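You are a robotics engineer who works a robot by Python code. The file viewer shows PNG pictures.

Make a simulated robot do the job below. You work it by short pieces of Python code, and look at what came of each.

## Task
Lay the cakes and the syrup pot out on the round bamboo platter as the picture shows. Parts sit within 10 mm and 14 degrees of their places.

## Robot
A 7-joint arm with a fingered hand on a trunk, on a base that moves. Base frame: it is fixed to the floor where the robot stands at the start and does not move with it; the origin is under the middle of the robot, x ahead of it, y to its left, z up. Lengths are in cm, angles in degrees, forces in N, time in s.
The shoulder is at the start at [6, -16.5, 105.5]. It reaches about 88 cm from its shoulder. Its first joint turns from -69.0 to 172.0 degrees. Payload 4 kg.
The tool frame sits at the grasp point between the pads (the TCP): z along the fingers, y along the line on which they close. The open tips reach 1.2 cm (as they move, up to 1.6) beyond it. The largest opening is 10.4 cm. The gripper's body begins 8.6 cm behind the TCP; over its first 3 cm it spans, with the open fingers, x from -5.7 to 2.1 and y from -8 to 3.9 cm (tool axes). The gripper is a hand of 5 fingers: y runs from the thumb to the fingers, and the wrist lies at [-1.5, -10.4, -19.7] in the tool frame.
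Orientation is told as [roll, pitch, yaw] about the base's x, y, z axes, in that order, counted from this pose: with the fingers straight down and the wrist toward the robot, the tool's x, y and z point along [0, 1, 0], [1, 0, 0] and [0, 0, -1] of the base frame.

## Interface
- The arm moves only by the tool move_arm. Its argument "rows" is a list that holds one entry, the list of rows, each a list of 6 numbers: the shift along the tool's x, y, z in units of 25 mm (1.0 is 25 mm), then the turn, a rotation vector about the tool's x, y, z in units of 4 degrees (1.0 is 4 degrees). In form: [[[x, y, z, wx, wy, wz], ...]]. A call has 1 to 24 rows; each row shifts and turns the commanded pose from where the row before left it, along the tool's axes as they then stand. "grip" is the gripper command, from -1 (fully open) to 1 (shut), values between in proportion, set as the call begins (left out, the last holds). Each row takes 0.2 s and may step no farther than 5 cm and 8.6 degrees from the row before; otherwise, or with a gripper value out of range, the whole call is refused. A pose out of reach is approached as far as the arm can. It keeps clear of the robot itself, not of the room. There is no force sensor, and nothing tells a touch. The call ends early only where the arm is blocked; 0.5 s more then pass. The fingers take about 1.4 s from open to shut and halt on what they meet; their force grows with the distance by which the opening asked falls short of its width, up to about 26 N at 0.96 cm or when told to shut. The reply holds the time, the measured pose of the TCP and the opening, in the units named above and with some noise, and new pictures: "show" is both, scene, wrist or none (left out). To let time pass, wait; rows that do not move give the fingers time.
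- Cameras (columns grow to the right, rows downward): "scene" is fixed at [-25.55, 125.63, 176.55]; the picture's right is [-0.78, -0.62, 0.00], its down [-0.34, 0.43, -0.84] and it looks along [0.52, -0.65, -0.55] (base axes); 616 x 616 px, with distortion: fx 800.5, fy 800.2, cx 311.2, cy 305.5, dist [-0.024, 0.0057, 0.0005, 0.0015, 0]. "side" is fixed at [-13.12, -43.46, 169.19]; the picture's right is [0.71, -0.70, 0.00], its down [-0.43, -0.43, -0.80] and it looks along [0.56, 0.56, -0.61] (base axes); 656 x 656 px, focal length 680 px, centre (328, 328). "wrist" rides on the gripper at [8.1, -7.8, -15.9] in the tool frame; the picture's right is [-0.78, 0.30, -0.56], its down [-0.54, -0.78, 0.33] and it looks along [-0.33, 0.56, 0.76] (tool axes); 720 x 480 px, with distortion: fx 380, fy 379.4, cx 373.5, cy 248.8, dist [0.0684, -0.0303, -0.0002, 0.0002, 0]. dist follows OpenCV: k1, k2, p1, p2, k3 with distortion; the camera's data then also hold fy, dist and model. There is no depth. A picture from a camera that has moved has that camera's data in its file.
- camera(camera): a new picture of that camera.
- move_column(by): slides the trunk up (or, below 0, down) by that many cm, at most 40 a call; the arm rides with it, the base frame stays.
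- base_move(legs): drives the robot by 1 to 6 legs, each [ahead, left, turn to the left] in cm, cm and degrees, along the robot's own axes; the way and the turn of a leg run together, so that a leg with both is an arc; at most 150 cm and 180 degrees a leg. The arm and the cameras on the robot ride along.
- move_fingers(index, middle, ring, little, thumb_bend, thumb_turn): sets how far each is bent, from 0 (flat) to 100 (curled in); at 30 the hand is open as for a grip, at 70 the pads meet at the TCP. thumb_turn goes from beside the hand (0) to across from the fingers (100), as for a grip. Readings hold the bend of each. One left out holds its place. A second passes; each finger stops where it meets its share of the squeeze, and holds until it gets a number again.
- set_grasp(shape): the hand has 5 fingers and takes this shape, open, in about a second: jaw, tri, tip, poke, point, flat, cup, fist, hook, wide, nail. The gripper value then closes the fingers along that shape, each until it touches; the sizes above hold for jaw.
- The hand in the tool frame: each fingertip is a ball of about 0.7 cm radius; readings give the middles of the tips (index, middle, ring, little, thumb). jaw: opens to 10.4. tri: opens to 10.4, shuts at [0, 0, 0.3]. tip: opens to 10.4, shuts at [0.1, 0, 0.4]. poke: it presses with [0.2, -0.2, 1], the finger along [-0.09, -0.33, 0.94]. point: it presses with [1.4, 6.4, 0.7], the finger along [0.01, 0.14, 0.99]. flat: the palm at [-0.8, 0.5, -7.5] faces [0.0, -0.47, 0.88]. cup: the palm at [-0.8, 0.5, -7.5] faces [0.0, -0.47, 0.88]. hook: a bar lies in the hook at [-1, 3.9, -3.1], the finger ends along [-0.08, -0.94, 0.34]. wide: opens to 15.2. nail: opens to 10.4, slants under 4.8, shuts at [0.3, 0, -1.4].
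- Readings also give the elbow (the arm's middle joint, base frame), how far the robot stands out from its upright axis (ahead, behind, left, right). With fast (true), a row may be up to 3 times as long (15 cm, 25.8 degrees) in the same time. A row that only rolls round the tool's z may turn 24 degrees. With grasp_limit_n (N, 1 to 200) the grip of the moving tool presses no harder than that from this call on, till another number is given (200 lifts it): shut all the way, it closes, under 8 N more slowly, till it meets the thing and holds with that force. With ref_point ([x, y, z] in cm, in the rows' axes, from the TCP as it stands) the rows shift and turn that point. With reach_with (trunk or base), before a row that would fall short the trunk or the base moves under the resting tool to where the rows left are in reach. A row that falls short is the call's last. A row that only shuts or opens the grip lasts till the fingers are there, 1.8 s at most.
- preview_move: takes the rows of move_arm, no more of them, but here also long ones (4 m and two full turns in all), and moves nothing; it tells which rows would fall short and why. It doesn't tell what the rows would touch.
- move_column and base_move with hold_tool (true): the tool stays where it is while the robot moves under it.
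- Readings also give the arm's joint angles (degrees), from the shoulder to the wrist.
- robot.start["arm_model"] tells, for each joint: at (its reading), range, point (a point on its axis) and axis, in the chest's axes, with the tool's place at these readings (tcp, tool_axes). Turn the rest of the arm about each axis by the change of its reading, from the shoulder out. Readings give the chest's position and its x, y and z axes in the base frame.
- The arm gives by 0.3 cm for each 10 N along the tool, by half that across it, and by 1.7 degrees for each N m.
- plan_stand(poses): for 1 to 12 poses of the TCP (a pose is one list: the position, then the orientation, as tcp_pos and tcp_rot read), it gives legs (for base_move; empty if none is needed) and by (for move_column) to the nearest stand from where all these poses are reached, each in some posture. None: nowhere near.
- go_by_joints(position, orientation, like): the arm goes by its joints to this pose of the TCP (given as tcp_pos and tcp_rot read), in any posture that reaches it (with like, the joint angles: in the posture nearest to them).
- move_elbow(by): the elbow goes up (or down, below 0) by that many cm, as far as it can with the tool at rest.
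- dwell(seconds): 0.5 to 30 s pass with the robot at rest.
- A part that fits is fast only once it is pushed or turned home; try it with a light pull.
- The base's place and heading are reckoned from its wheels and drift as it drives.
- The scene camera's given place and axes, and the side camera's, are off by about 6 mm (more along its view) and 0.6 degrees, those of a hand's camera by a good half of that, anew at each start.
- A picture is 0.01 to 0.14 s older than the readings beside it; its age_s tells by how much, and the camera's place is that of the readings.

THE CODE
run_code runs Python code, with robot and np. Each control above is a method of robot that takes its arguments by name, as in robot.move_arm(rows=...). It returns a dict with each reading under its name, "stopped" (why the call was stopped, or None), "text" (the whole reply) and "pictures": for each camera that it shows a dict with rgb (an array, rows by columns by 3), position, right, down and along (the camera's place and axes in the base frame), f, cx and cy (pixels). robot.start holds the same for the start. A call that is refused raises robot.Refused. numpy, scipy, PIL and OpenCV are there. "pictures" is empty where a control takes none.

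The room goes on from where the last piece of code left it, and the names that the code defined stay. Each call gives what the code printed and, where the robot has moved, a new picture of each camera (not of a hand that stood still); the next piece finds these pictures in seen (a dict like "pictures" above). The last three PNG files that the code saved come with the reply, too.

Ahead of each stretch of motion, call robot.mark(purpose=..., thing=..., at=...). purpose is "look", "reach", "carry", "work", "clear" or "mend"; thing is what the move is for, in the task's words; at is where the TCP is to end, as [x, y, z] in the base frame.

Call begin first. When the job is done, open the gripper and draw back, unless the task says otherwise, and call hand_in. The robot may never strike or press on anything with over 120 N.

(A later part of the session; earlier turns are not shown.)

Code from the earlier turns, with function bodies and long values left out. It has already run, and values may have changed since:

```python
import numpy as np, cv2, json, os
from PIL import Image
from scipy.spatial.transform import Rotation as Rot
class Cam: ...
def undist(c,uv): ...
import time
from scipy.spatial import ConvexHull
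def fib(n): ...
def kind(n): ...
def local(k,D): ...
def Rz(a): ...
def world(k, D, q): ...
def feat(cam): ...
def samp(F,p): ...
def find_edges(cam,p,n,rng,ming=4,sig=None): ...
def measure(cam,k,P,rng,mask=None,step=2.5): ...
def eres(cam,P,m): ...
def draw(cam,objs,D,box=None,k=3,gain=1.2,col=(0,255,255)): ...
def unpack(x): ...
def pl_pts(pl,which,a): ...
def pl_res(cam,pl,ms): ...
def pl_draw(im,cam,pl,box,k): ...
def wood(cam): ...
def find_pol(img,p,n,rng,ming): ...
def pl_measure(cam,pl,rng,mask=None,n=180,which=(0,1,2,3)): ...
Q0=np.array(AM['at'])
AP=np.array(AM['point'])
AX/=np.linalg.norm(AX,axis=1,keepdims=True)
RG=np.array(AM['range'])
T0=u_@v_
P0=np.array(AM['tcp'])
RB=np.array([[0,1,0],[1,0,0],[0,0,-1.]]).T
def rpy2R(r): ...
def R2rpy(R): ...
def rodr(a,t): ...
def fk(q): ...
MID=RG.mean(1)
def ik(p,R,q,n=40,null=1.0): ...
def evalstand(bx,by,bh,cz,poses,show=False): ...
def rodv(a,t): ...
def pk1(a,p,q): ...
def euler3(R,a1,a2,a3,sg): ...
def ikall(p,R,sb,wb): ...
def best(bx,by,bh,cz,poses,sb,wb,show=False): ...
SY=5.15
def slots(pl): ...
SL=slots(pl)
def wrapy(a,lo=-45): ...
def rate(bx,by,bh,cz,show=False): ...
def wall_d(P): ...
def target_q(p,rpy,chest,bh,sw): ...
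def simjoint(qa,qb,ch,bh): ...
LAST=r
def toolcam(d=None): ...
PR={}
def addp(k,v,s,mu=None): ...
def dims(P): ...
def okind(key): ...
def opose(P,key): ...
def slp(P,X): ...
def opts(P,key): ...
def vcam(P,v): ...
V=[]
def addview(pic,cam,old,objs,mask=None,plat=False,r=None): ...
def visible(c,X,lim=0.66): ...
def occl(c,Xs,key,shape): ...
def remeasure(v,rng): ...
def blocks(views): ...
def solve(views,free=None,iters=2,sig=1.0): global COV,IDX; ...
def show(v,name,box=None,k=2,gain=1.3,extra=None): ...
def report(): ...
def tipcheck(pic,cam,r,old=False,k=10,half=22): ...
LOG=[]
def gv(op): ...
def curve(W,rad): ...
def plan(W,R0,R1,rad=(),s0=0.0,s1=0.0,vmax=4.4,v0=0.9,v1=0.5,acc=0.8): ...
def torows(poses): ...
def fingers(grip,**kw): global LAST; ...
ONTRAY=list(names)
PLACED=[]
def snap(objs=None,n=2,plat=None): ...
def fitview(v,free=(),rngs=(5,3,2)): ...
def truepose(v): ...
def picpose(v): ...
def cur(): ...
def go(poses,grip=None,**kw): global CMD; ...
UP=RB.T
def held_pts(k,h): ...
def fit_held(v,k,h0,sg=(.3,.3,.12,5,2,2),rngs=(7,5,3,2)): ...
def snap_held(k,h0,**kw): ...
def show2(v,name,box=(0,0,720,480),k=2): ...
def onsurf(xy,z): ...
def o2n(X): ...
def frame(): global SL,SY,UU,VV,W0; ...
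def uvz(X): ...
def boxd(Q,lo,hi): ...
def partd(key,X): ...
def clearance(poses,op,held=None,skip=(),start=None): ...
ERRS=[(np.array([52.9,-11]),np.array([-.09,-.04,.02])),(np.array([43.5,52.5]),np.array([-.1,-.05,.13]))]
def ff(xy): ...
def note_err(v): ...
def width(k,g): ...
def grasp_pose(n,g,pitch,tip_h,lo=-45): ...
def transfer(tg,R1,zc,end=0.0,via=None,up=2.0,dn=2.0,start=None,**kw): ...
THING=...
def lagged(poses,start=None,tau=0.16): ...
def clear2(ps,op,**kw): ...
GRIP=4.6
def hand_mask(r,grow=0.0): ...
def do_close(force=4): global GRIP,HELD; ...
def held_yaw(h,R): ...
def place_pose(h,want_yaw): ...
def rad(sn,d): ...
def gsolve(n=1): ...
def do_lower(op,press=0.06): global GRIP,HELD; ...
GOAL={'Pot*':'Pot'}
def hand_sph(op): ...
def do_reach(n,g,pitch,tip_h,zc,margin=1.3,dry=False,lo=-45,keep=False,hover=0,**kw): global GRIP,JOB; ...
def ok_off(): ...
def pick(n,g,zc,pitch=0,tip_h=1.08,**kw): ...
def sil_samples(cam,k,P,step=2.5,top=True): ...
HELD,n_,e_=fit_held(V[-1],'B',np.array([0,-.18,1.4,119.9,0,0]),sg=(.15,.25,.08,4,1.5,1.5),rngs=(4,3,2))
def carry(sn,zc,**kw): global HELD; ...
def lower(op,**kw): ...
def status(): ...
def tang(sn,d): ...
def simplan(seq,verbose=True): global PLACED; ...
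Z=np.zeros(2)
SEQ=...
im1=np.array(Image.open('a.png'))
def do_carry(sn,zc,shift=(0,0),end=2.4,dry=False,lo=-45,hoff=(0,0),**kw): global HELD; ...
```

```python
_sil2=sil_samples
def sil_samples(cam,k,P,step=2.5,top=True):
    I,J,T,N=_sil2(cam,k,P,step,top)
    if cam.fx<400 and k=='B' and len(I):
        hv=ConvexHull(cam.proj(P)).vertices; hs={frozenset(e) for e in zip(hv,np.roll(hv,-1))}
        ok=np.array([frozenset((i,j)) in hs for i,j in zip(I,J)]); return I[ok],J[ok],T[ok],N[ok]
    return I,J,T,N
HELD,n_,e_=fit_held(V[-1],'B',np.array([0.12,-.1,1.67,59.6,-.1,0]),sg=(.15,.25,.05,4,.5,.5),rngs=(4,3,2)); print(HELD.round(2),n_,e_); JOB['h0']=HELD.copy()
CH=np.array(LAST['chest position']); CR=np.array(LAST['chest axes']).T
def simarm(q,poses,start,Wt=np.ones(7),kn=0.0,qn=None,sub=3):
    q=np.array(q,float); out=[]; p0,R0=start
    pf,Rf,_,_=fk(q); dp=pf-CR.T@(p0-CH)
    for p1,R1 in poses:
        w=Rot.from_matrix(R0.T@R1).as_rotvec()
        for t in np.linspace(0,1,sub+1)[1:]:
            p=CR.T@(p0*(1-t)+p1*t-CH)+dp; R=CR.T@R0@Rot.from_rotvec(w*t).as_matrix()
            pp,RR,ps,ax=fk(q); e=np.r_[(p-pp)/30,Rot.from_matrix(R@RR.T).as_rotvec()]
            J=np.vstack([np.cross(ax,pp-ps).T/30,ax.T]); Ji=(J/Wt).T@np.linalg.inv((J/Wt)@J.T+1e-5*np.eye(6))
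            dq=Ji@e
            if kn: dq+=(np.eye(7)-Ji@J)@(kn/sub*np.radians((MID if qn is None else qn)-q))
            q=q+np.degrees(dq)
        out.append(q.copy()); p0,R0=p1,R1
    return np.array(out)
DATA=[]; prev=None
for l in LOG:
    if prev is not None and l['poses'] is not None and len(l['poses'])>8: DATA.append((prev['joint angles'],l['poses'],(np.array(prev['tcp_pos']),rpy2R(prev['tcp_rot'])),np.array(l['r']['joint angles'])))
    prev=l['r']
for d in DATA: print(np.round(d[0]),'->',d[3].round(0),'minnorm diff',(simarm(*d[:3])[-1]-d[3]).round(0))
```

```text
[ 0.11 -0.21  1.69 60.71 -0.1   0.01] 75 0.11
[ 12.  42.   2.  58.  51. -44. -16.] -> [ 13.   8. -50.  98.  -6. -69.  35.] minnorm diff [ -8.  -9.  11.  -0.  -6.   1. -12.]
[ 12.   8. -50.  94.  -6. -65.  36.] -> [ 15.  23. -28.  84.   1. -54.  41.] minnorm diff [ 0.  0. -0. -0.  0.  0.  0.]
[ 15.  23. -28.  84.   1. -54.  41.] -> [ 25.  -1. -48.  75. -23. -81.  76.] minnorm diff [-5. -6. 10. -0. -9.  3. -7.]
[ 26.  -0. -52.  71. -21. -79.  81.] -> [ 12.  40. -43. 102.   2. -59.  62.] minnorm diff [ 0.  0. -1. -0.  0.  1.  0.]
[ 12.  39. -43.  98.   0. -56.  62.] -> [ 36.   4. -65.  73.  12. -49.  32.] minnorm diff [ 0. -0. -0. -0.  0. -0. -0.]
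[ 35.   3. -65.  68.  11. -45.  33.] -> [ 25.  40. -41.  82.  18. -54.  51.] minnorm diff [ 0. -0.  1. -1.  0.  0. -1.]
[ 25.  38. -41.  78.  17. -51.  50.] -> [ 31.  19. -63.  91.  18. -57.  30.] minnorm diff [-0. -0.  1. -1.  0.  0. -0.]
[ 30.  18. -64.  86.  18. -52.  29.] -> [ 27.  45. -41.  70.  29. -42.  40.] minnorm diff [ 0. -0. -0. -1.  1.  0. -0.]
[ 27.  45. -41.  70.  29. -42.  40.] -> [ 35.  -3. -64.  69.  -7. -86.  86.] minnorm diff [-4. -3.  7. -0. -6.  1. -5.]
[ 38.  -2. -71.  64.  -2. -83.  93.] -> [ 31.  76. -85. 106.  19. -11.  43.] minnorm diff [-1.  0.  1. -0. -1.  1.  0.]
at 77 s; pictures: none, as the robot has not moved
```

```python
def simarm2(q,poses,start,sub=2):
    q=np.array(q,float); out=[]; p0,R0=start
    for p1,R1 in poses:
        w=Rot.from_matrix(R0.T@R1).as_rotvec()
        for t in np.linspace(0,1,sub+1)[1:]:
            p=CR.T@(p0*(1-t)+p1*t-CH); R=CR.T@R0@Rot.from_rotvec(w*t).as_matrix()
            pp,RR,ps,ax=fk(q); e=np.r_[(p-pp)/30,Rot.from_matrix(R@RR.T).as_rotvec()]
            J=np.vstack([np.cross(ax,pp-ps).T/30,ax.T]); Ji=J.T@np.linalg.inv(J@J.T+1e-5*np.eye(6)); q=q+np.degrees(Ji@e)
            lim=np.interp(q[0],[0,13,25,35,50],[12,7.6,-1.3,-3,-4])
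            if q[1]<lim:
                nn=np.linalg.svd(J)[2][-1]; q=q+nn*np.clip((lim-q[1])/nn[1],-8,8)
        out.append(q.copy()); p0,R0=p1,R1
    return np.array(out)
def dryall(seq,first_held=True):
    q=np.array(LAST['joint angles']); st=cur()
    for i,(n,sn,g,sh,th,lo) in enumerate(seq):
        T=[] if (i==0 and first_held) else [(n,grasp_pose(n,g,0,th,lo))]
        s=SL[sn]; T.append((sn,(np.r_[s[:2],80.2],rpy2R([0,0,wrapy(s[3]+g,lo)]))))
        for nm,(tg,R1) in T:
            ps=transfer(tg,R1,84.3,start=st); Q=simarm2(q,ps,st); dq=np.abs(np.diff(np.vstack([q,Q]),axis=0)).max(); q=Q[-1]; st=(tg,R1)
            el=np.array([CR@fk(x)[2][3]+CH for x in Q])
            print(f'{nm:6s} yaw {R2rpy(R1)[2]:4.0f} n={len(ps)} q={q.round(0)} margin {np.minimum(Q-RG[:,0],RG[:,1]-Q).min():.0f} maxstep {dq:.0f} elbow {el[-1].round(0)} maxx {el[:,0].max():.0f}')
dryall(SEQ[1:])
```

```text
B@30   yaw  -25 n=16 q=[ 39.  -3. -79.  68.   1. -88. 100.] margin 20 maxstep 13 elbow [ 27.  29. 106.] maxx 27
P2     yaw  -37 n=22 q=[ 46.  45. -63.  33.  51. -30.  42.] margin 20 maxstep 9 elbow [ 25.   3. 115.] maxx 28
P@60   yaw   35 n=23 q=[ 43.   6. -84.  75.  16. -52.  51.] margin 29 maxstep 9 elbow [ 29.  24. 107.] maxx 30
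B2     yaw  -25 n=21 q=[ 42.  51. -66.  57.  40. -33.  54.] margin 29 maxstep 6 elbow [ 22.   0. 115.] maxx 30
B@90   yaw  -25 n=21 q=[ 44.  -5. -93.  72.  11. -93. 113.] margin 16 maxstep 9 elbow [ 29.  30. 108.] maxx 29
W2     yaw   48 n=21 q=[  70.   42. -168.   31.   49.   56.   58.] margin -25 maxstep 33 elbow [ 30.   3. 121.] maxx 31
W@120  yaw   95 n=21 q=[  82.   -6. -144.   79.    8.    3.   80.] margin -26 maxstep 12 elbow [ 39.  31. 126.] maxx 40
B6     yaw  -37 n=26 q=[  82.   65. -148.   73.   11.  -20.  134.] margin -10 maxstep 12 elbow [ 21.  -5. 128.] maxx 40
B@150  yaw   35 n=22 q=[  76.    2. -137.   97.   14.  -52.  112.] margin -10 maxstep 6 elbow [ 38.  26. 122.] maxx 39
P1     yaw   57 n=14 q=[  78.   54. -137.   98.  -31.   -2.  101.] margin -2 maxstep 8 elbow [ 27.  -1. 126.] maxx 39
P@300  yaw  -25 n=17 q=[  72.    7. -126.   85.   38.  -74.  134.] margin -2 maxstep 9 elbow [ 38.  23. 120.] maxx 38
B4     yaw   22 n=16 q=[  67.   71. -123.   88.  -32.   -3.  116.] margin -5 maxstep 10 elbow [ 18.  -6. 126.] maxx 38
B@270  yaw   35 n=16 q=[  81.   12. -142.   97.    7.  -40.  115.] margin -5 maxstep 11 elbow [ 39.  20. 125.] maxx 39
W3     yaw   22 n=16 q=[  68.   79. -130.   98.  -59.   -9.  137.] margin -12 maxstep 14 elbow [ 14.  -8. 128.] maxx 39
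W@240  yaw   95 n=17 q=[  80.   21. -138.   91.  -39.    8.  104.] margin -8 maxstep 14 elbow [ 37.  15. 125.] maxx 38
B5     yaw   47 n=17 q=[  60.   77. -119.   72.   -1.   32.   59.] margin 5 maxstep 8 elbow [ 14.  -8. 126.] maxx 38
B@210  yaw  -25 n=19 q=[  62.    4. -120.   94.   30.  -91.  138.] margin -11 maxstep 26 elbow [ 35.  25. 115.] maxx 37
P3     yaw   35 n=20 q=[ 41.  75. -97.  53.  -2.  42.  66.] margin -11 maxstep 44 elbow [ 13.  -7. 124.] maxx 36
P@180  yaw   35 n=21 q=[  33.   24.  -89.  106. -178.   62.  241.] margin -69 maxstep 73 elbow [ 23.  13. 105.] maxx 24
G2     yaw  -13 n=16 q=[  33.   56.  -70.   92. -164.   47.  258.] margin -86 maxstep 5 elbow [ 18.  -2. 115.] maxx 24
G@270  yaw    5 n=13 q=[  34.   32.  -79.  102. -177.   68.  257.] margin -86 maxstep 4 elbow [ 23.   9. 107.] maxx 23
Y3     yaw  -10 n=10 q=[  22.   44.  -79.  116. -188.   78.  274.] margin -102 maxstep 5 elbow [ 16.   3. 108.] maxx 23
Y@90   yaw    5 n=14 q=[  39.   -6.  -87.   72. -178.   76.  264.] margin -102 maxstep 7 elbow [ 27.  31. 106.] maxx 27
G3     yaw  107 n=21 q=[  68.   53. -118.   69.  142.  -53. -120.] margin -92 maxstep 255 elbow [ 26.  -1. 123.] maxx 35
G@150  yaw   65 n=17 q=[  80.   -4. -144.   99.  183.   35.  -73.] margin -21 maxstep 16 elbow [ 39.  29. 125.] maxx 40
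Y2     yaw   95 n=19 q=[  64.   40. -120.   29.  161.  -71. -130.] margin -21 maxstep 10 elbow [ 30.   5. 119.] maxx 40
Y@210  yaw  125 n=16 q=[  79.   17. -136.   91.  137.  -24.  -93.] margin 4 maxstep 11 elbow [ 38.  17. 124.] maxx 38
at 77 s; pictures: none, as the robot has not moved
```

```python
def lower_trunk_sim(q,dz):
    global CH
    st=cur(); ps=[(st[0]+[0,0,-dz*t],st[1]) for t in np.linspace(0,1,9)[1:]]; q=simarm2(q,ps,st)[-1]; return q
def dryall(seq,first_held=True,dz=0,verbose=True,q=None):
    global CH
    q=np.array(LAST['joint angles']) if q is None else q; st=cur(); ch0=CH.copy(); worst=[]
    if dz: q=lower_trunk_sim(q,dz); CH=CH+[0,0,dz]
    for i,(n,sn,g,sh,th,lo) in enumerate(seq):
        lo1,lo2=lo if np.ndim(lo) else (lo,lo)
        T=[] if (i==0 and first_held) else [(n,grasp_pose(n,g,0,th,lo1))]
        s=SL[sn]; T.append((sn,(np.r_[s[:2],80.2],rpy2R([0,0,wrapy(s[3]+g,lo2)]))))
        for nm,(tg,R1) in T:
            ps=transfer(tg,R1,84.3,start=st); Q=simarm2(q,ps,st); dq=np.abs(np.diff(np.vstack([q,Q]),axis=0)).max(); q=Q[-1]; st=(tg,R1)
            el=np.array([CR@fk(x)[2][3]+CH for x in Q]); mg=np.minimum(Q-RG[:,0],RG[:,1]-Q).min(); worst.append([mg,-dq,-Q[:,5].max(),-el[:,0].max()])
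            if verbose: print(f'{nm:6s} yaw {R2rpy(R1)[2]:4.0f} n={len(ps)} q={q.round(0)} margin {mg:.0f} maxstep {dq:.0f} elbow {el[-1].round(0)} maxx {el[:,0].max():.0f}')
    CH=ch0; return np.min(worst,0).round(0)
def mk(L): return [(a,b,g,Z,1.2,(lo[0] if lo else -45)) for a,b,g,*lo in L]
BARS=[('G2','G@270',0),('Y3','Y@90',0),('G3','G@150',0),('Y2','Y@210',0)]
BARS2=[('G2','G@270',0),('Y3','Y@90',0),('G3','G@150',0,(-90,-45)),('Y2','Y@210',90)]
BARS3=[('G2','G@150',0),('Y3','Y@90',0),('G3','G@270',90),('Y2','Y@210',90)]
OY=[('B3','B@30',-60),('P2','P@60',60),('B2','B@90',60),('W2','W@120',60),('B6','B@150',60),('P3','P@180',60),('B5','B@210',60),('P1','P@300',-60),('B4','B@270',-60),('W3','W@240',60)]
OW=[('B3','B@30',-60),('P2','P@60',60),('W2','W@120',-60,(-90,-45)),('B4','B@90',-60),('B2','B@150',60),('P3','P@180',-60),('B5','B@210',60),('P1','P@300',-60),('B6','B@270',-60),('W3','W@240',60)]
for dz in(0,-7,-12,-17):
    print(dz,'X',dryall(SEQ[1:],dz=dz,verbose=False),'Y',dryall(mk(OY+BARS),dz=dz,verbose=False),'Y3',dryall(mk(OY+BARS3),dz=dz,verbose=False),'W3',dryall(mk(OW+BARS3),dz=dz,verbose=False))
dryall(mk(OY+BARS),dz=-12)
```

```text
0 X [-102. -255.  -90.  -40.] Y [-78. -95. -65. -40.] Y3 [-26. -33. -56. -40.] W3 [-77. -87. -82. -40.]
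-7 X [  2. -59.   8. -36.] Y [ -3. -52.  15. -37.] Y3 [ -3. -35.  15. -36.] W3 [ -5. -39.  13. -33.]
-12 X [ -5. -50.  11. -36.] Y [-10. -27.  20. -36.] Y3 [-10. -27.  20. -36.] W3 [ -6. -30.  20. -35.]
-17 X [-11. -43.  19. -37.] Y [-15. -23.  24. -37.] Y3 [-15. -23.  24. -37.] W3 [-11. -25.  26. -37.]
B@30   yaw  -25 n=16 q=[  52.    0.  -82.   86.   15. -104.  102.] margin 7 maxstep 16 elbow [33. 27. 99.] maxx 33
P2     yaw  -37 n=22 q=[ 51.  61. -64.  60.  50. -46.  50.] margin 7 maxstep 7 elbow [ 21.  -3. 109.] maxx 34
P@60   yaw   35 n=23 q=[ 54.   9. -83.  92.  26. -67.  53.] margin 32 maxstep 8 elbow [ 33.  22. 100.] maxx 34
B2     yaw  -25 n=21 q=[ 49.  63. -66.  76.  46. -47.  54.] margin 32 maxstep 6 elbow [ 20.  -4. 109.] maxx 34
B@90   yaw  -25 n=21 q=[  48.   -3.  -83.   90.   12. -110.  106.] margin 1 maxstep 7 elbow [31. 29. 98.] maxx 32
W2     yaw   48 n=21 q=[ 55.  69. -76.  58. 129. -53. -79.] margin 1 maxstep 27 elbow [ 18.  -6. 112.] maxx 32
W@120  yaw   95 n=21 q=[ 63.  16. -93.  96.  72. -47. -15.] margin 33 maxstep 8 elbow [ 35.  18. 105.] maxx 36
B6     yaw  -37 n=26 q=[ 47.  87. -80.  91.  43. -37.  75.] margin 17 maxstep 8 elbow [ 10.  -9. 117.] maxx 36
B@150  yaw   35 n=22 q=[ 52.  20. -90. 114.  19. -74.  64.] margin 11 maxstep 7 elbow [ 32.  16. 100.] maxx 32
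P3     yaw  -25 n=22 q=[ 42.  98. -86.  98.  38. -20.  73.] margin 6 maxstep 8 elbow [  5.  -9. 122.] maxx 32
P@180  yaw  -25 n=21 q=[  46.    7.  -91.  111.   13. -120.  116.] margin -10 maxstep 11 elbow [30. 24. 96.] maxx 31
B5     yaw  -13 n=19 q=[ 47.  98. -91. 111.  25. -23.  77.] margin -10 maxstep 12 elbow [  4.  -9. 122.] maxx 31
B@210  yaw   95 n=22 q=[ 58.  33. -86. 106.  76. -50. -26.] margin 14 maxstep 9 elbow [ 31.   9. 104.] maxx 32
P1     yaw   57 n=13 q=[ 50.  72. -81. 115.  76. -33. -16.] margin 24 maxstep 7 elbow [ 16.  -6. 112.] maxx 32
P@300  yaw  -25 n=17 q=[  45.   17.  -73.  101.   10. -103.   94.] margin 8 maxstep 18 elbow [30. 18. 97.] maxx 30
B4     yaw   22 n=16 q=[ 39.  86. -72. 105.  75. -21.   2.] margin 8 maxstep 15 elbow [ 10.  -9. 117.] maxx 30
B@270  yaw   35 n=16 q=[ 44.  32. -75. 114.  25. -67.  46.] margin 19 maxstep 9 elbow [27.  9. 99.] maxx 28
W3     yaw  -38 n=17 q=[ 21.  88. -64. 127.  17. -63. 107.] margin 8 maxstep 6 elbow [  8.  -9. 117.] maxx 28
W@240  yaw   35 n=17 q=[ 39.  38. -75. 123.  21. -69.  48.] margin 5 maxstep 6 elbow [24.  6. 98.] maxx 25
G2     yaw  -13 n=14 q=[ 35.  65. -59. 109.  28. -60.  69.] margin 16 maxstep 5 elbow [ 16.  -5. 107.] maxx 25
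G@270  yaw    5 n=13 q=[ 39.  35. -71. 118.  13. -84.  71.] margin 20 maxstep 6 elbow [25.  8. 98.] maxx 26
Y3     yaw  -10 n=10 q=[ 27.  48. -72. 135.   2. -94.  87.] margin 6 maxstep 5 elbow [18.  1. 98.] maxx 25
Y@90   yaw    5 n=14 q=[ 55.  -4. -91.  89.  18. -91.  89.] margin 5 maxstep 9 elbow [ 33.  30. 100.] maxx 33
G3     yaw  107 n=21 q=[  70.   66.  -98.   87.  124.  -65. -101.] margin 19 maxstep 23 elbow [ 21.  -5. 114.] maxx 35
G@150  yaw   65 n=17 q=[ 60.  20. -99. 116.  31. -58.  44.] margin 19 maxstep 24 elbow [ 34.  16. 103.] maxx 35
Y2     yaw   95 n=19 q=[  71.   58.  -97.   57.  133.  -73. -109.] margin 20 maxstep 21 elbow [ 25.  -2. 113.] maxx 35
Y@210  yaw  125 n=16 q=[  74.   33. -107.  107.  103.  -47.  -62.] margin 31 maxstep 8 elbow [ 34.   9. 111.] maxx 34
at 77 s; pictures: none, as the robot has not moved
```

```python
def fkb(q):
    n=len(q); R=np.tile(np.eye(3),(n,1,1)); t=np.zeros((n,3)); ps=[];ax=[]
    for i in range(7):
        ps.append(R@AP[i]+t); ax.append(R@AX[i]); Ri=rodv(AX[i],np.radians(q[:,i]-Q0[i])); t=(R@(AP[i]-Ri@AP[i])[...,None])[...,0]+t; R=R@Ri
    return R@P0+t,R@T0,np.stack(ps,1),np.stack(ax,1)
def simb(q,A,B,ch,N=26):
    q=q.copy(); mg=np.full(len(q),99.); st=np.zeros(len(q)); j6=np.full(len(q),-99.); trav=np.zeros(len(q))
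    rows=np.maximum(np.linalg.norm(B[:,:2]-A[:,:2],axis=1)/4.7,np.abs(B[:,2]-A[:,2])/6.5)+2
    for t in np.linspace(0,1,N+1)[1:]:
        X=A*(1-t)+B*t; p=(np.c_[X[:,:2],np.full(len(q),80.2+4*min(1,8*t,8*(1-t)))]-ch)@CR; R=CR.T@rodv(np.array([0,0,1.]),np.radians(X[:,2]))@RB
        pp,RR,ps,ax=fkb(q); E=R@np.swapaxes(RR,1,2); e=np.c_[(p-pp)/30,0.5*np.c_[E[:,2,1]-E[:,1,2],E[:,0,2]-E[:,2,0],E[:,1,0]-E[:,0,1]]]
        J=np.concatenate([np.cross(ax,pp[:,None]-ps)/30,ax],2).transpose(0,2,1); Ji=np.swapaxes(J,1,2)@np.linalg.inv(J@np.swapaxes(J,1,2)+1e-5*np.eye(6))
        dq=np.degrees((Ji@e[...,None])[...,0]); lim=np.interp(q[:,0]+dq[:,0],[0,13,25,35,50],[12,7.6,-1.3,-3,-4]); need=np.maximum(lim-q[:,1]-dq[:,1],0)
        nn=(np.eye(7)-Ji@J)[:,:,1]; dq+=nn*(np.minimum(need/np.maximum(nn[:,1],1e-3),8/np.maximum(np.linalg.norm(nn,axis=1),1e-3)))[:,None]
        q+=dq; mg=np.minimum(mg,np.minimum(q-RG[:,0],RG[:,1]-q).min(1)); j6=np.maximum(j6,q[:,5]); trav+=np.abs(dq).sum(1)
        if 0.13<t<0.87: st=np.maximum(st,np.abs(dq).max(1)*N/rows)
    cost=rows*0.25+trav/150+np.maximum(15-mg,0)*0.5+np.maximum(st-12,0)*0.3+np.maximum(j6+14,0)*0.3+np.maximum(rows-17,0)*1.0
    return q,cost
def th_of(sn): return int(sn.split('@')[1])
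def actions(rem,done,only=None):
    ths={th_of(s) for s in done if s[0] in'BWP'}; out=[]
    for n in (only or rem):
        k=n[0]
        for sn in SL:
            if sn=='Pot' or sn[0]!=k or sn in done: continue
            th=th_of(sn)
            for g in((60,-60) if k in'BWP' else (0,90)):
                if n in('P2','B2') and g!=60: continue
                if n=='Y3' and g!=0: continue
                if n=='B3' and g!=-60: continue
                py=wrapy(SL[sn][3]+g); c=0; rel=round(py-SY)
                if rel>80 and np.cos(np.radians(th))>0.1: continue
                if k in'BWP':
                    sg=1 if g==60 else -1; nrm=(th+sg*(60 if k=='B' else 150))%360; idx=(nrm-rel)%360==0
                    if (th+sg*30)%360 in ths:
                        if not idx: continue
                        c+=2.5
                    if k=='B' and (th-sg*60)%360 in ths: c+=1.2 if idx else 0.3
                elif g==90:
                    if th in ths: continue
                    c+=3 if k=='G' else 2
                y=wrapy(PR['o'+n][2]+g)
                for yy in([y,y-180] if y>90 else [y]): out.append((n,sn,g,yy,py,c))
    return out
def beam(q0,dz,rem,done,held=None,B=60):
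    ch=CH+[0,0,dz]; q=lower_trunk_sim(q0,dz) if dz else q0; p,R=cur(); states=[(0.,q,np.r_[p[:2],R2rpy(R)[2]],tuple(rem),frozenset(done),[])]
    for step in range(len(rem)):
        cand=[(s,a) for s in states for a in actions(s[3],s[4],[held] if held and step==0 else None)]
        if not cand: return []
        q=np.array([s[1] for s,a in cand]); A=np.array([s[2] for s,a in cand]); M=np.array([[*PR['o'+a[0]][:2],a[3]] for s,a in cand]); Bp=np.array([[*SL[a[1]][:2],a[4]] for s,a in cand])
        c1=0
        if not(held and step==0): q,c1=simb(q,A,M,ch)
        q,c2=simb(q,M,Bp,ch); tot=np.array([s[0]+a[5]-BASE[a[0]] for s,a in cand])+c1+c2; states=[]; seen_=set()
        for i in np.argsort(tot):
            s,a=cand[i]; r=tuple(x for x in s[3] if x!=a[0]); d=s[4]|{a[1]}; key=(r,d,a[1])
            if key in seen_: continue
            if any(not actions(r,d,[x]) for x in r if x in('P2','B2')): continue
            seen_.add(key); states.append((tot[i],q[i],Bp[i],r,d,s[5]+[a]))
            if len(states)>=B: break
    return states
rem=['B3']+ONTRAY; done=[GOAL[k] for k in PLACED]
BASE={n:np.linalg.norm(PR['o'+n][:2]-PR['pl'][:2])/4.7*0.5*1.6+{'W2':6,'G3':3,'Y2':3,'P2':1}.get(n,0) for n in rem}
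t0=time.time(); BEST={}
for dz in(0,-6):
    S=beam(np.array(LAST['joint angles']),dz,rem,done,'B3',B=40); BEST[dz]=S
    for s in S[:2]: print(dz,round(s[0],1),[(a[0],a[1],a[2],round(a[3]),round(a[4]),a[5]) for a in s[5]])
    print(time.time()-t0)
```

```text
Traceback (most recent call last):
  File "code49", line 66, in <module>
    S=beam(np.array(LAST['joint angles']),dz,rem,done,'B3',B=40); BEST[dz]=S
  File "code49", line 49, in beam
    cand=[(s,a) for s in states for a in actions(s[3],s[4],[held] if held and step==0 else None)]
                                         ~~~~~~~^^^^^^^^^^^^^^^^^^^^^^^^^^^^^^^^^^^^^^^^^^^^^^^^
  File "code49", line 22, in actions
    ths={th_of(s) for s in done if s[0] in'BWP'}; out=[]
         ~~~~~^^^
  File "code49", line 20, in th_of
    def th_of(sn): return int(sn.split('@')[1])
                              ~~~~~~~~~~~~~^^^
IndexError: list index out of range
at 77 s; pictures: none, as the robot has not moved
```

```python
done=[GOAL[k] for k in PLACED if k!='Pot*']
t0=time.time(); BEST={}
for dz in(0,-6):
    S=beam(np.array(LAST['joint angles']),dz,rem,done,'B3',B=60); BEST[dz]=S
    for s in S[:2]: print(dz,round(s[0],1),[(a[0],a[1],a[2],round(a[3]),round(a[4]),a[5]) for a in s[5]])
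    print(time.time()-t0)
```

```text
9.206730604171753
18.79034399986267
at 77 s; pictures: none, as the robot has not moved
```

```python
from functools import lru_cache
DS=[s for s in SL if s!='Pot' and s[0] in'BWP']
def slotcost(sn,g,ths):
    k=sn[0]; th=th_of(sn); rel=round(wrapy(SL[sn][3]+g)-SY); c=0
    if rel>80 and np.cos(np.radians(th))>0.1: return 99
    sg=1 if g==60 else -1; idx=((th+sg*(60 if k=='B' else 150))-rel)%360==0
    if (th+sg*30)%360 in ths: c+=2.5 if idx else 99
    if k=='B' and (th-sg*60)%360 in ths: c+=1.2 if idx else 0.3
    return c
@lru_cache(None)
def fut(done,needP,needB):
    left=[s for s in DS if s not in done]; ths={th_of(s) for s in done}
    if not left: return 99 if needP or needB else 0
    return min(slotcost(s,g,ths)+fut(done|{s},needP and not(g==60 and s[0]=='P'),needB and not(g==60 and s[0]=='B')) for s in left for g in(60,-60))
def beam(q0,dz,rem,done,held=None,B=60):
    ch=CH+[0,0,dz]; q=lower_trunk_sim(q0,dz) if dz else q0; p,R=cur(); states=[(0.,q,np.r_[p[:2],R2rpy(R)[2]],tuple(rem),frozenset(done),[])]
    for step in range(len(rem)):
        cand=[(s,a) for s in states for a in actions(s[3],s[4],[held] if held and step==0 else None)]
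        H=np.array([fut(frozenset(x for x in s[4]|{a[1]} if x[0] in'BWP'),'P2' in s[3] and a[0]!='P2','B2' in s[3] and a[0]!='B2') for s,a in cand])
        cand=[c for c,h in zip(cand,H) if h<50]; H=H[H<50]
        if not cand: return []
        q=np.array([s[1] for s,a in cand]); A=np.array([s[2] for s,a in cand]); M=np.array([[*PR['o'+a[0]][:2],a[3]] for s,a in cand]); Bp=np.array([[*SL[a[1]][:2],a[4]] for s,a in cand])
        c1=0
        if not(held and step==0): q,c1=simb(q,A,M,ch)
        q,c2=simb(q,M,Bp,ch); tot=np.array([s[0]+a[5]-BASE[a[0]] for s,a in cand])+c1+c2; states=[]; seen_=set()
        for i in np.argsort(tot+H):
            s,a=cand[i]; r=tuple(x for x in s[3] if x!=a[0]); d=s[4]|{a[1]}; key=(r,d,a[1])
            if key in seen_: continue
            seen_.add(key); states.append((tot[i],q[i],Bp[i],r,d,s[5]+[a]))
            if len(states)>=B: break
    return states
t0=time.time(); BEST={}
for dz in(0,-6):
    S=beam(np.array(LAST['joint angles']),dz,rem,done,'B3',B=150); BEST[dz]=S
    for s in S[:2]: print(dz,round(s[0],1),[(a[0],a[1],a[2],round(a[3]),round(a[4]),a[5]) for a in s[5]])
    print(time.time()-t0)
def toseq(acts): return [(a[0],a[1],a[2],Z,1.2,(a[3]-90,a[4]-90)) for a in acts]
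if BEST[0]: print(dryall(toseq(BEST[0][0][5])))
```

```text
0 39.5 [('B3', 'B@30', -60, 34, -25, 2.5), ('Y3', 'Y@90', 0, -10, 5, 0), ('G2', 'G@270', 0, -13, 5, 0), ('P2', 'P@60', 60, -37, 35, 0), ('Y2', 'Y@210', 90, 5, 35, 2), ('B6', 'B@150', 60, -37, 35, 0), ('B5', 'B@90', 60, -13, -25, 0.3), ('W2', 'W@120', -60, -72, -25, 2.5), ('B2', 'B@210', 60, -25, 95, 0.3), ('G3', 'G@150', 0, 107, 65, 0), ('P1', 'P@300', -60, 57, -25, 0), ('W3', 'W@240', 60, -38, 35, 0), ('B4', 'B@270', 60, -38, -25, 3.7), ('P3', 'P@180', 60, -25, -25, 2.5)]
0 42.1 [('B3', 'B@30', -60, 34, -25, 2.5), ('Y3', 'Y@90', 0, -10, 5, 0), ('G2', 'G@270', 0, -13, 5, 0), ('P2', 'P@60', 60, -37, 35, 0), ('Y2', 'Y@210', 90, 5, 35, 2), ('B5', 'B@90', 60, -13, -25, 0.3), ('W2', 'W@120', -60, -72, -25, 2.5), ('B4', 'B@150', 60, -38, 35, 0.3), ('P3', 'P@180', 60, -25, -25, 0), ('B2', 'B@210', 60, -25, 95, 0.3), ('G3', 'G@150', 0, 107, 65, 0), ('P1', 'P@300', -60, 57, -25, 0), ('W3', 'W@240', 60, -38, 35, 0), ('B6', 'B@270', 60, -37, -25, 3.7)]
19.467548370361328
-6 37.0 [('B3', 'B@30', -60, 34, -25, 2.5), ('G2', 'G@270', 0, -13, 5, 0), ('B5', 'B@210', 60, -13, 95, 0), ('W2', 'W@120', 60, 48, 95, 0), ('Y2', 'Y@210', 0, 95, 125, 0), ('G3', 'G@150', 0, 107, 65, 0), ('P2', 'P@60', 60, -37, 35, 0), ('W3', 'W@240', 60, -38, 35, 0), ('B4', 'B@90', -60, 22, 35, 2.5), ('B6', 'B@150', 60, -37, 35, 0.3), ('P1', 'P@300', -60, 57, -25, 0), ('Y3', 'Y@90', 0, -10, 5, 0), ('B2', 'B@270', 60, -25, -25, 3.7), ('P3', 'P@180', 60, -25, -25, 2.5)]
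-6 41.9 [('B3', 'B@30', -60, 34, -25, 2.5), ('G2', 'G@270', 0, -13, 5, 0), ('B5', 'B@210', 60, -13, 95, 0), ('W2', 'W@120', 60, 48, 95, 0), ('Y2', 'Y@210', 0, 95, 125, 0), ('G3', 'G@150', 0, 107, 65, 0), ('P2', 'P@60', 60, -37, 35, 0), ('W3', 'W@240', 60, -38, 35, 0), ('B4', 'B@90', -60, 22, 35, 2.5), ('B6', 'B@150', 60, -37, 35, 0.3), ('P1', 'P@300', -60, 57, -25, 0), ('P3', 'P@180', 60, -25, -25, 2.5), ('Y3', 'Y@90', 0, -10, 5, 0), ('B2', 'B@270', 60, -25, -25, 3.7)]
38.190751791000366
B@30   yaw  -25 n=16 q=[ 39.  -3. -79.  68.   1. -88. 100.] margin 20 maxstep 13 elbow [ 27.  29. 106.] maxx 27
Y3     yaw  -10 n=13 q=[ 28.  44. -87. 116.  -6. -78.  99.] margin 19 maxstep 9 elbow [ 18.   3. 109.] maxx 28
Y@90   yaw    5 n=14 q=[ 42.  -6. -92.  72.   6. -76.  88.] margin 17 maxstep 7 elbow [ 28.  31. 107.] maxx 29
G2     yaw  -13 n=18 q=[ 37.  57. -76.  92.  16. -47.  81.] margin 17 maxstep 7 elbow [ 19.  -2. 116.] maxx 29
G@270  yaw    5 n=13 q=[ 37.  32. -84. 102.   4. -68.  81.] margin 35 maxstep 5 elbow [ 24.   9. 108.] maxx 25
P2     yaw  -37 n=19 q=[ 49.  46. -72.  34.  56. -29.  45.] margin 32 maxstep 9 elbow [ 25.   2. 116.] maxx 25
P@60   yaw   35 n=23 q=[ 47.   6. -90.  75.  18. -51.  55.] margin 29 maxstep 9 elbow [ 31.  24. 109.] maxx 32
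Y2     yaw    5 n=19 q=[ 45.  64. -86.  82.  37. -19.  50.] margin 29 maxstep 6 elbow [ 18.  -4. 120.] maxx 32
Y@210  yaw   35 n=16 q=[ 33.  35. -90. 112.   1. -58.  62.] margin 24 maxstep 6 elbow [ 22.   8. 107.] maxx 23
B6     yaw  -37 n=20 q=[ 32.  73. -75.  74.  29. -28.  86.] margin 21 maxstep 6 elbow [ 13.  -7. 122.] maxx 22
B@150  yaw   35 n=22 q=[ 39.  18. -90.  97.   7. -60.  61.] margin 27 maxstep 6 elbow [ 27.  17. 106.] maxx 27
B5     yaw  -13 n=20 q=[ 23.  83. -79.  94.  -7. -21. 108.] margin 22 maxstep 7 elbow [  9.  -8. 126.] maxx 27
B@90   yaw  -25 n=20 q=[ 45.  -5. -94.  72.  12. -93. 114.] margin 14 maxstep 9 elbow [ 29.  30. 108.] maxx 30
W2     yaw  -72 n=21 q=[ 44.  54. -75.  68.  32. -65. 109.] margin 15 maxstep 6 elbow [ 22.  -1. 117.] maxx 31
W@120  yaw  -25 n=21 q=[ 35.  -7. -88.  75.   0. -98. 110.] margin 10 maxstep 10 elbow [ 25.  32. 104.] maxx 30
B2     yaw  -25 n=21 q=[ 51.  53. -85.  57.  43. -29.  63.] margin 11 maxstep 7 elbow [ 24.  -0. 118.] maxx 29
B@210  yaw   95 n=23 q=[  71.   21. -123.   89.   94.  -17.  -35.] margin 22 maxstep 9 elbow [ 36.  15. 120.] maxx 37
G3     yaw  107 n=15 q=[  60.   55. -103.   69.  131.  -57. -115.] margin 23 maxstep 12 elbow [ 25.  -1. 121.] maxx 37
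G@150  yaw   65 n=17 q=[ 45.  18. -99.  99.  21. -46.  37.] margin 21 maxstep 44 elbow [ 29.  17. 108.] maxx 30
P1     yaw   57 n=15 q=[  70.   58. -124.   98.   65.   -5.   -1.] margin 22 maxstep 9 elbow [ 24.  -2. 124.] maxx 30
P@300  yaw  -25 n=17 q=[ 35.  14. -75.  85.   1. -87.  96.] margin 22 maxstep 17 elbow [ 26.  19. 105.] maxx 26
W3     yaw  -38 n=16 q=[ 15.  73. -67. 109.   4. -58. 113.] margin 22 maxstep 7 elbow [ 10.  -7. 121.] maxx 26
W@240  yaw   35 n=17 q=[ 35.  35. -84. 106.   9. -52.  54.] margin 22 maxstep 6 elbow [ 23.   8. 108.] maxx 23
B4     yaw  -38 n=17 q=[ 22.  65. -64.  99.  12. -58. 100.] margin 27 maxstep 5 elbow [ 13.  -5. 117.] maxx 23
B@270  yaw  -25 n=16 q=[ 32.  13. -77.  90.  -3. -93.  99.] margin 17 maxstep 7 elbow [ 24.  20. 104.] maxx 24
P3     yaw  -25 n=20 q=[ 16.  82. -69.  81.   7. -15. 102.] margin 17 maxstep 8 elbow [  9.  -8. 126.] maxx 24
P@180  yaw  -25 n=21 q=[  23.    7.  -81.   95.  -12. -102.  103.] margin 8 maxstep 9 elbow [ 19.  23. 101.] maxx 20
[  8. -44.   5. -37.]
at 77 s; pictures: none, as the robot has not moved
```

```python
carry('B@30',(84.2,85.0),shift=tang('B@30',0.3),hoff=rad('B@30',0.2)+tang('B@30',0.1),end=3.3,via=[46.5,40,85.0])
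tp,tR=truepose(V[-1]); status()
```

```text
B@30 carry 15 [48.2 55.9 80.4] [  0.   0. -26.] {'Pot*': (0.63, 'held', 15.0)} every row is in reach 
  descent {'Pot*': (0.67, 'held', np.int64(0)), 'W1*': (0.34, 'idx', np.int64(0))}
t=80.5 n=15 tcp=[48.45, 56.17, 83.85] [0.0, 0.1, -25.8] err=[-0.    0.11  0.26] [0.  0.1 0.3] open=2.93 q=[39.7, -2.8, -76.4, 73.8, 1.0, -93.4, 98.0] elb=[27.4, 29.35, 106.28] 
held [ 0.32 -0.18  1.77 60.81  1.12  0.29] 79 0.2
fit (268, 0.17)
err [0.04 0.04 0.12] slip [0.2  0.02 0.07 0.1  1.21 0.28]
Pot* Pot     off [-0.03 -0.01] = 0.03 cm, 0.0 deg
Y1*  Y@330   off [-0.19  0.13] = 0.23 cm, -0.1 deg
G1*  G@30    off [-0.12  0.04] = 0.12 cm, -0.3 deg
B1*  B@330   off [ 0.04 -0.04] = 0.05 cm, -0.2 deg
W1*  W@0     off [ 0.29 -0.02] = 0.29 cm, 0.1 deg
at 81 s; pictures: scene, wrist, side, a.png
```

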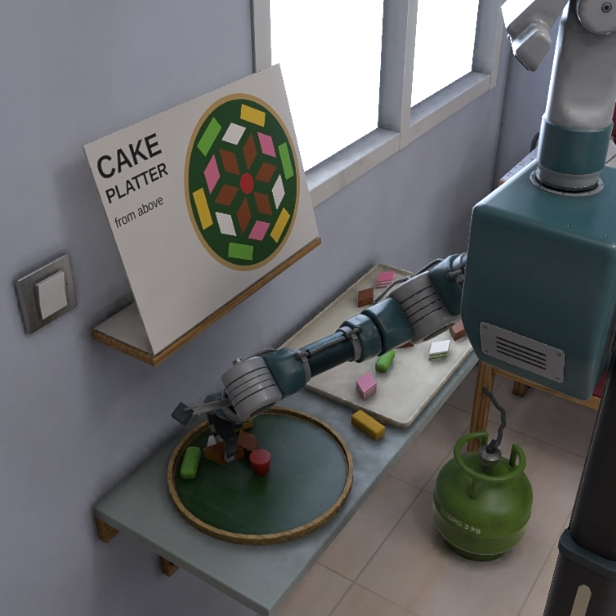

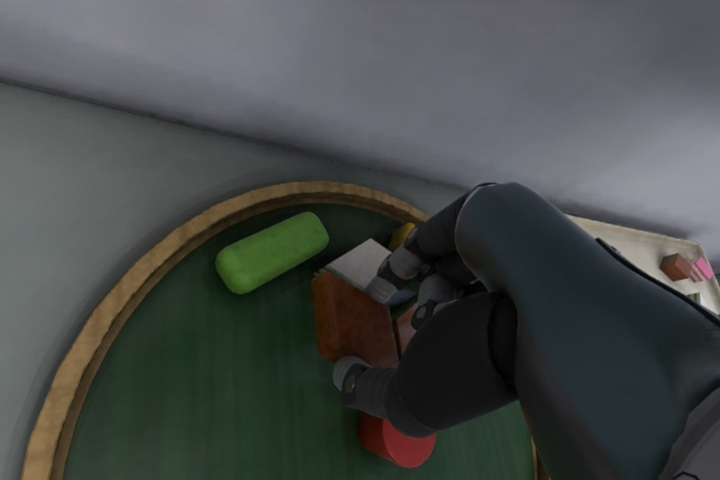

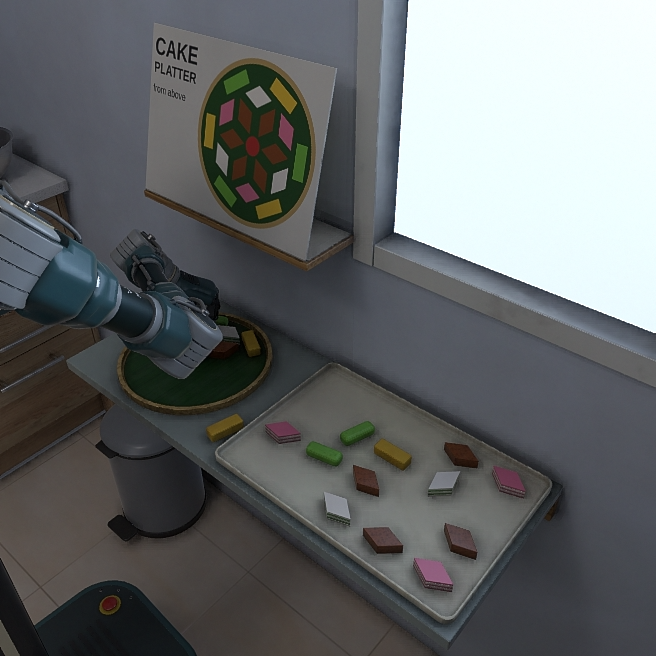

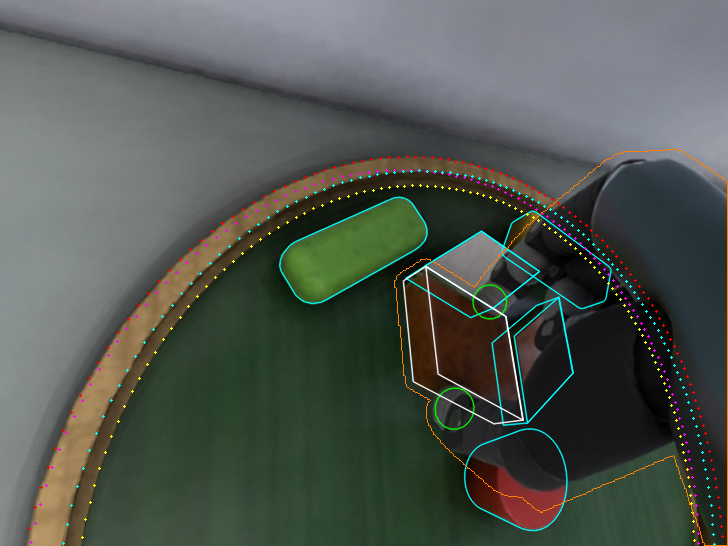

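```python
lower(3.93); v=V[-1]; print(fitview(v,['oW1*','oB1*','oB3*','oPot*'])); status(); show2(v,'b.png',(250,180,500,460),3.5);
```

```text
lower [-0.43 -0.36 -3.29] turn -0.5 {'W1*': (0.25, 'idx', np.int64(0))}
t=81.8 n=5 tcp=[48.01, 55.8, 80.51] [0.1, 0.2, -26.3] err=[-0.01  0.1   0.21] [0.2 0.1 0.3] open=2.98 q=[42.2, -2.5, -84.2, 69.6, 6.2, -89.2, 104.9] elb=[28.7, 29.14, 107.02] 
t=83.4 tcp=[47.99, 55.8, 80.38] [0.0, 0.3, -26.3] open=3.88 tips=[-0.06, 2.72, 0.36] [0.12, -2.77, 0.3] 
fit (321, 0.23)
B3 placed: off slot [-0.39  0.16] deg -1.2
(321, 0.15)
Pot* Pot     off [-0.   -0.04] = 0.04 cm, 0.0 deg
Y1*  Y@330   off [-0.19  0.13] = 0.23 cm, -0.1 deg
G1*  G@30    off [-0.12  0.04] = 0.12 cm, -0.3 deg
B1*  B@330   off [-0.05 -0.02] = 0.05 cm, 0.0 deg
W1*  W@0     off [ 0.34 -0.05] = 0.35 cm, 0.1 deg
B3*  B@30    off [-0.37  0.15] = 0.40 cm, -1.2 deg
at 83 s; pictures: scene, wrist, side, a.png, b.png
```

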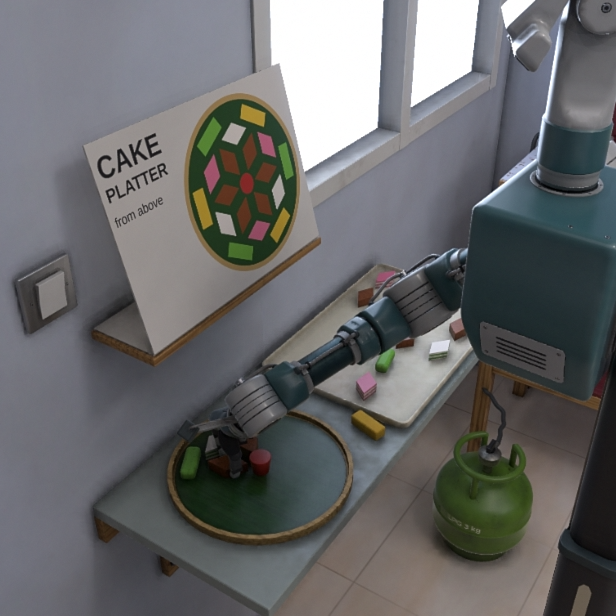

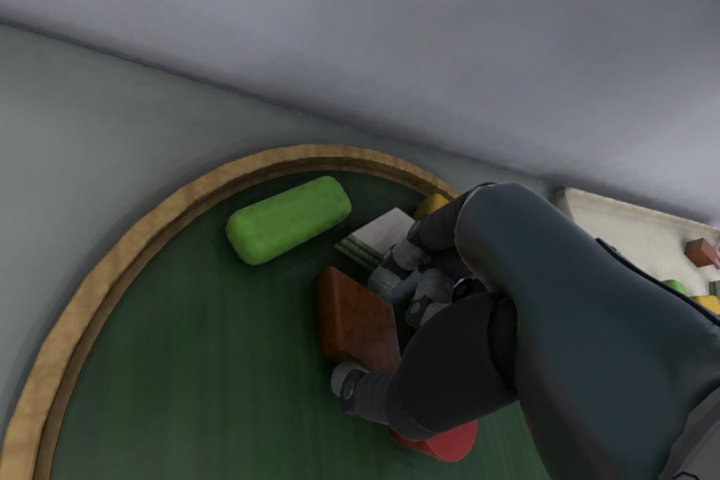

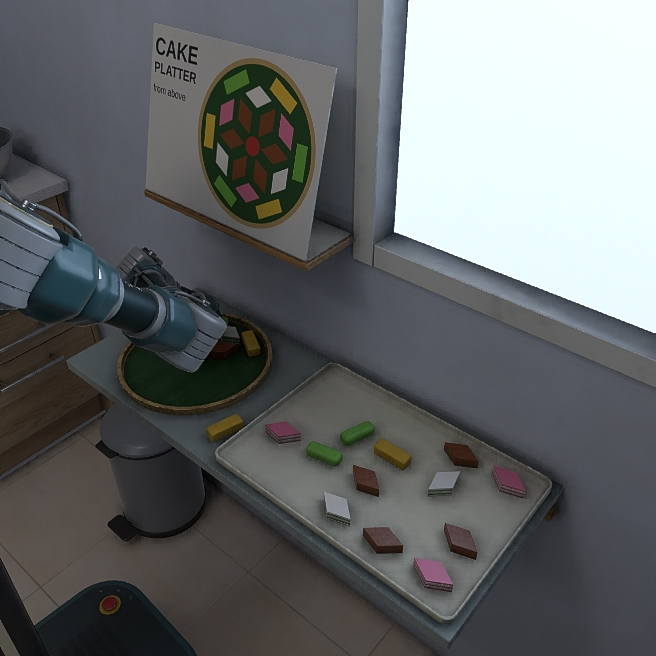

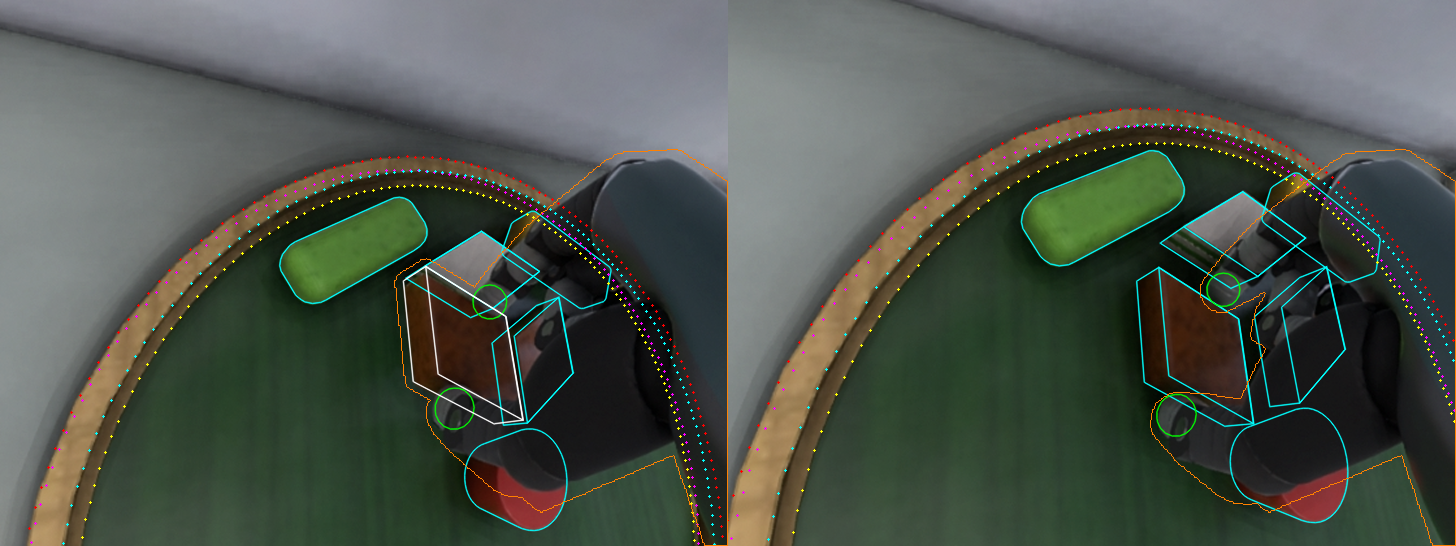

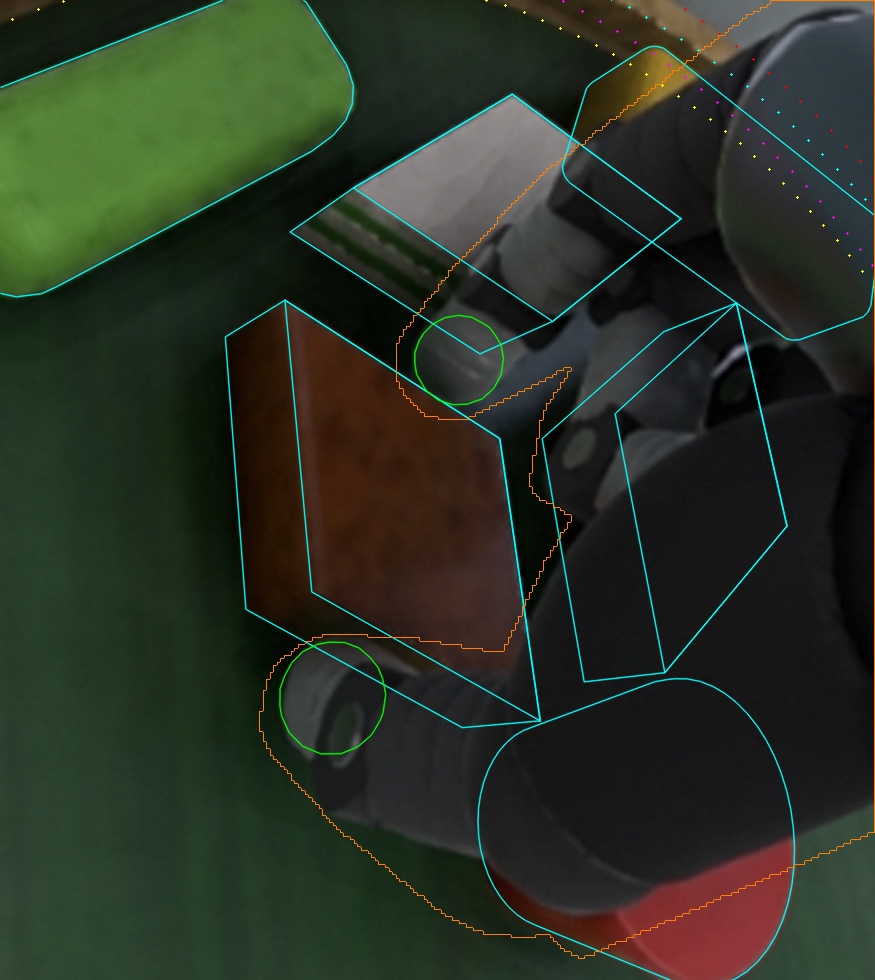

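```python
def do_close(force=4):
    global HELD,GRIP
    n,k=JOB['n'],JOB['k']; tp,tR=truepose(V[-1]); q=opose(PR,n)
    Ro=tR.T@Rz(q[3]); yaw=np.degrees(np.arctan2(*((UP.T@Ro)[[1,0],0]))); tl=np.degrees(Rot.from_matrix(Ro@(UP@Rz(yaw)).T).as_rotvec())
    h0=np.r_[tR.T@(onsurf(q[:2],q[2])-tp),yaw,tl[:2]]; h0[1]-=JOB['off'][1]
    fingers(1.0,grasp_limit_n=force); GRIP=None
    ONTRAY.remove(n); print('exp ',h0.round(2)); v,HELD=snap_held(k,h0,sg=(.15,.25,.05,4,.6,.6),rngs=(5,4,3,2)); JOB['h0']=HELD.copy(); JOB['w']=LAST['opening']
    assert LAST['opening']>width(k,JOB['g'])-1.1
    return v
print(gsolve())
pick('P2',60,(84.4,83.8),tip_h=1.2,hover=2.2,up=2.4,via=[53,24,84.4],vmax=4.8)
```

```text
(7053, 0.15)
P2 reach 20 [ 60.9 -11.7  80.1] [  0.   0. -37.] op 4.73 {'wall': (1.86, 'idx', 19.0), 'ledge': (2.89, 'wrist', 11.0), 'W1*': (0.1, 'idx', 0.0)} left: (0.09, 'thumb', 0.0) every row is in reach
  descent {'wall': (1.96, 'idx', np.int64(0)), 'P2': (0.7, 'thumb', np.int64(0))}
t=88.6 n=20 tcp=[61.2, -11.83, 82.31] [0.1, 0.0, -37.1] err=[ 0.16 -0.04 -0.02] [ 0.1 -0.1  0.2] open=3.92 q=[50.1, 50.2, -73.0, 40.9, 53.3, -31.6, 49.3] elb=[24.61, 0.44, 117.33] 
fit (197, 0.22)
t=89.9 n=4 tcp=[60.93, -11.53, 80.28] [0.0, 0.0, -37.1] err=[ 0.22  0.13 -0.05] [0. 0. 0.] open=4.56 q=[48.7, 48.2, -72.7, 37.7, 53.5, -29.4, 48.8] elb=[24.73, 1.38, 116.53] 
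fit (209, 0.21)
part off pinch (tool) [0.02 0.13 0.14] err [ 0.14  0.01 -0.06]
t=91.4 tcp=[60.93, -11.56, 80.31] [0.0, 0.1, -37.2] open=2.94 tips=[-0.02, 2.29, 0.46] [0.04, -2.35, 0.32] 
exp  [  0.02  -0.1    1.72 119.96  -0.03  -0.06]
held [  0.03   0.02   1.72 120.41   0.31  -0.04] 85 0.09
at 91 s; pictures: scene, wrist, side, a.png
```

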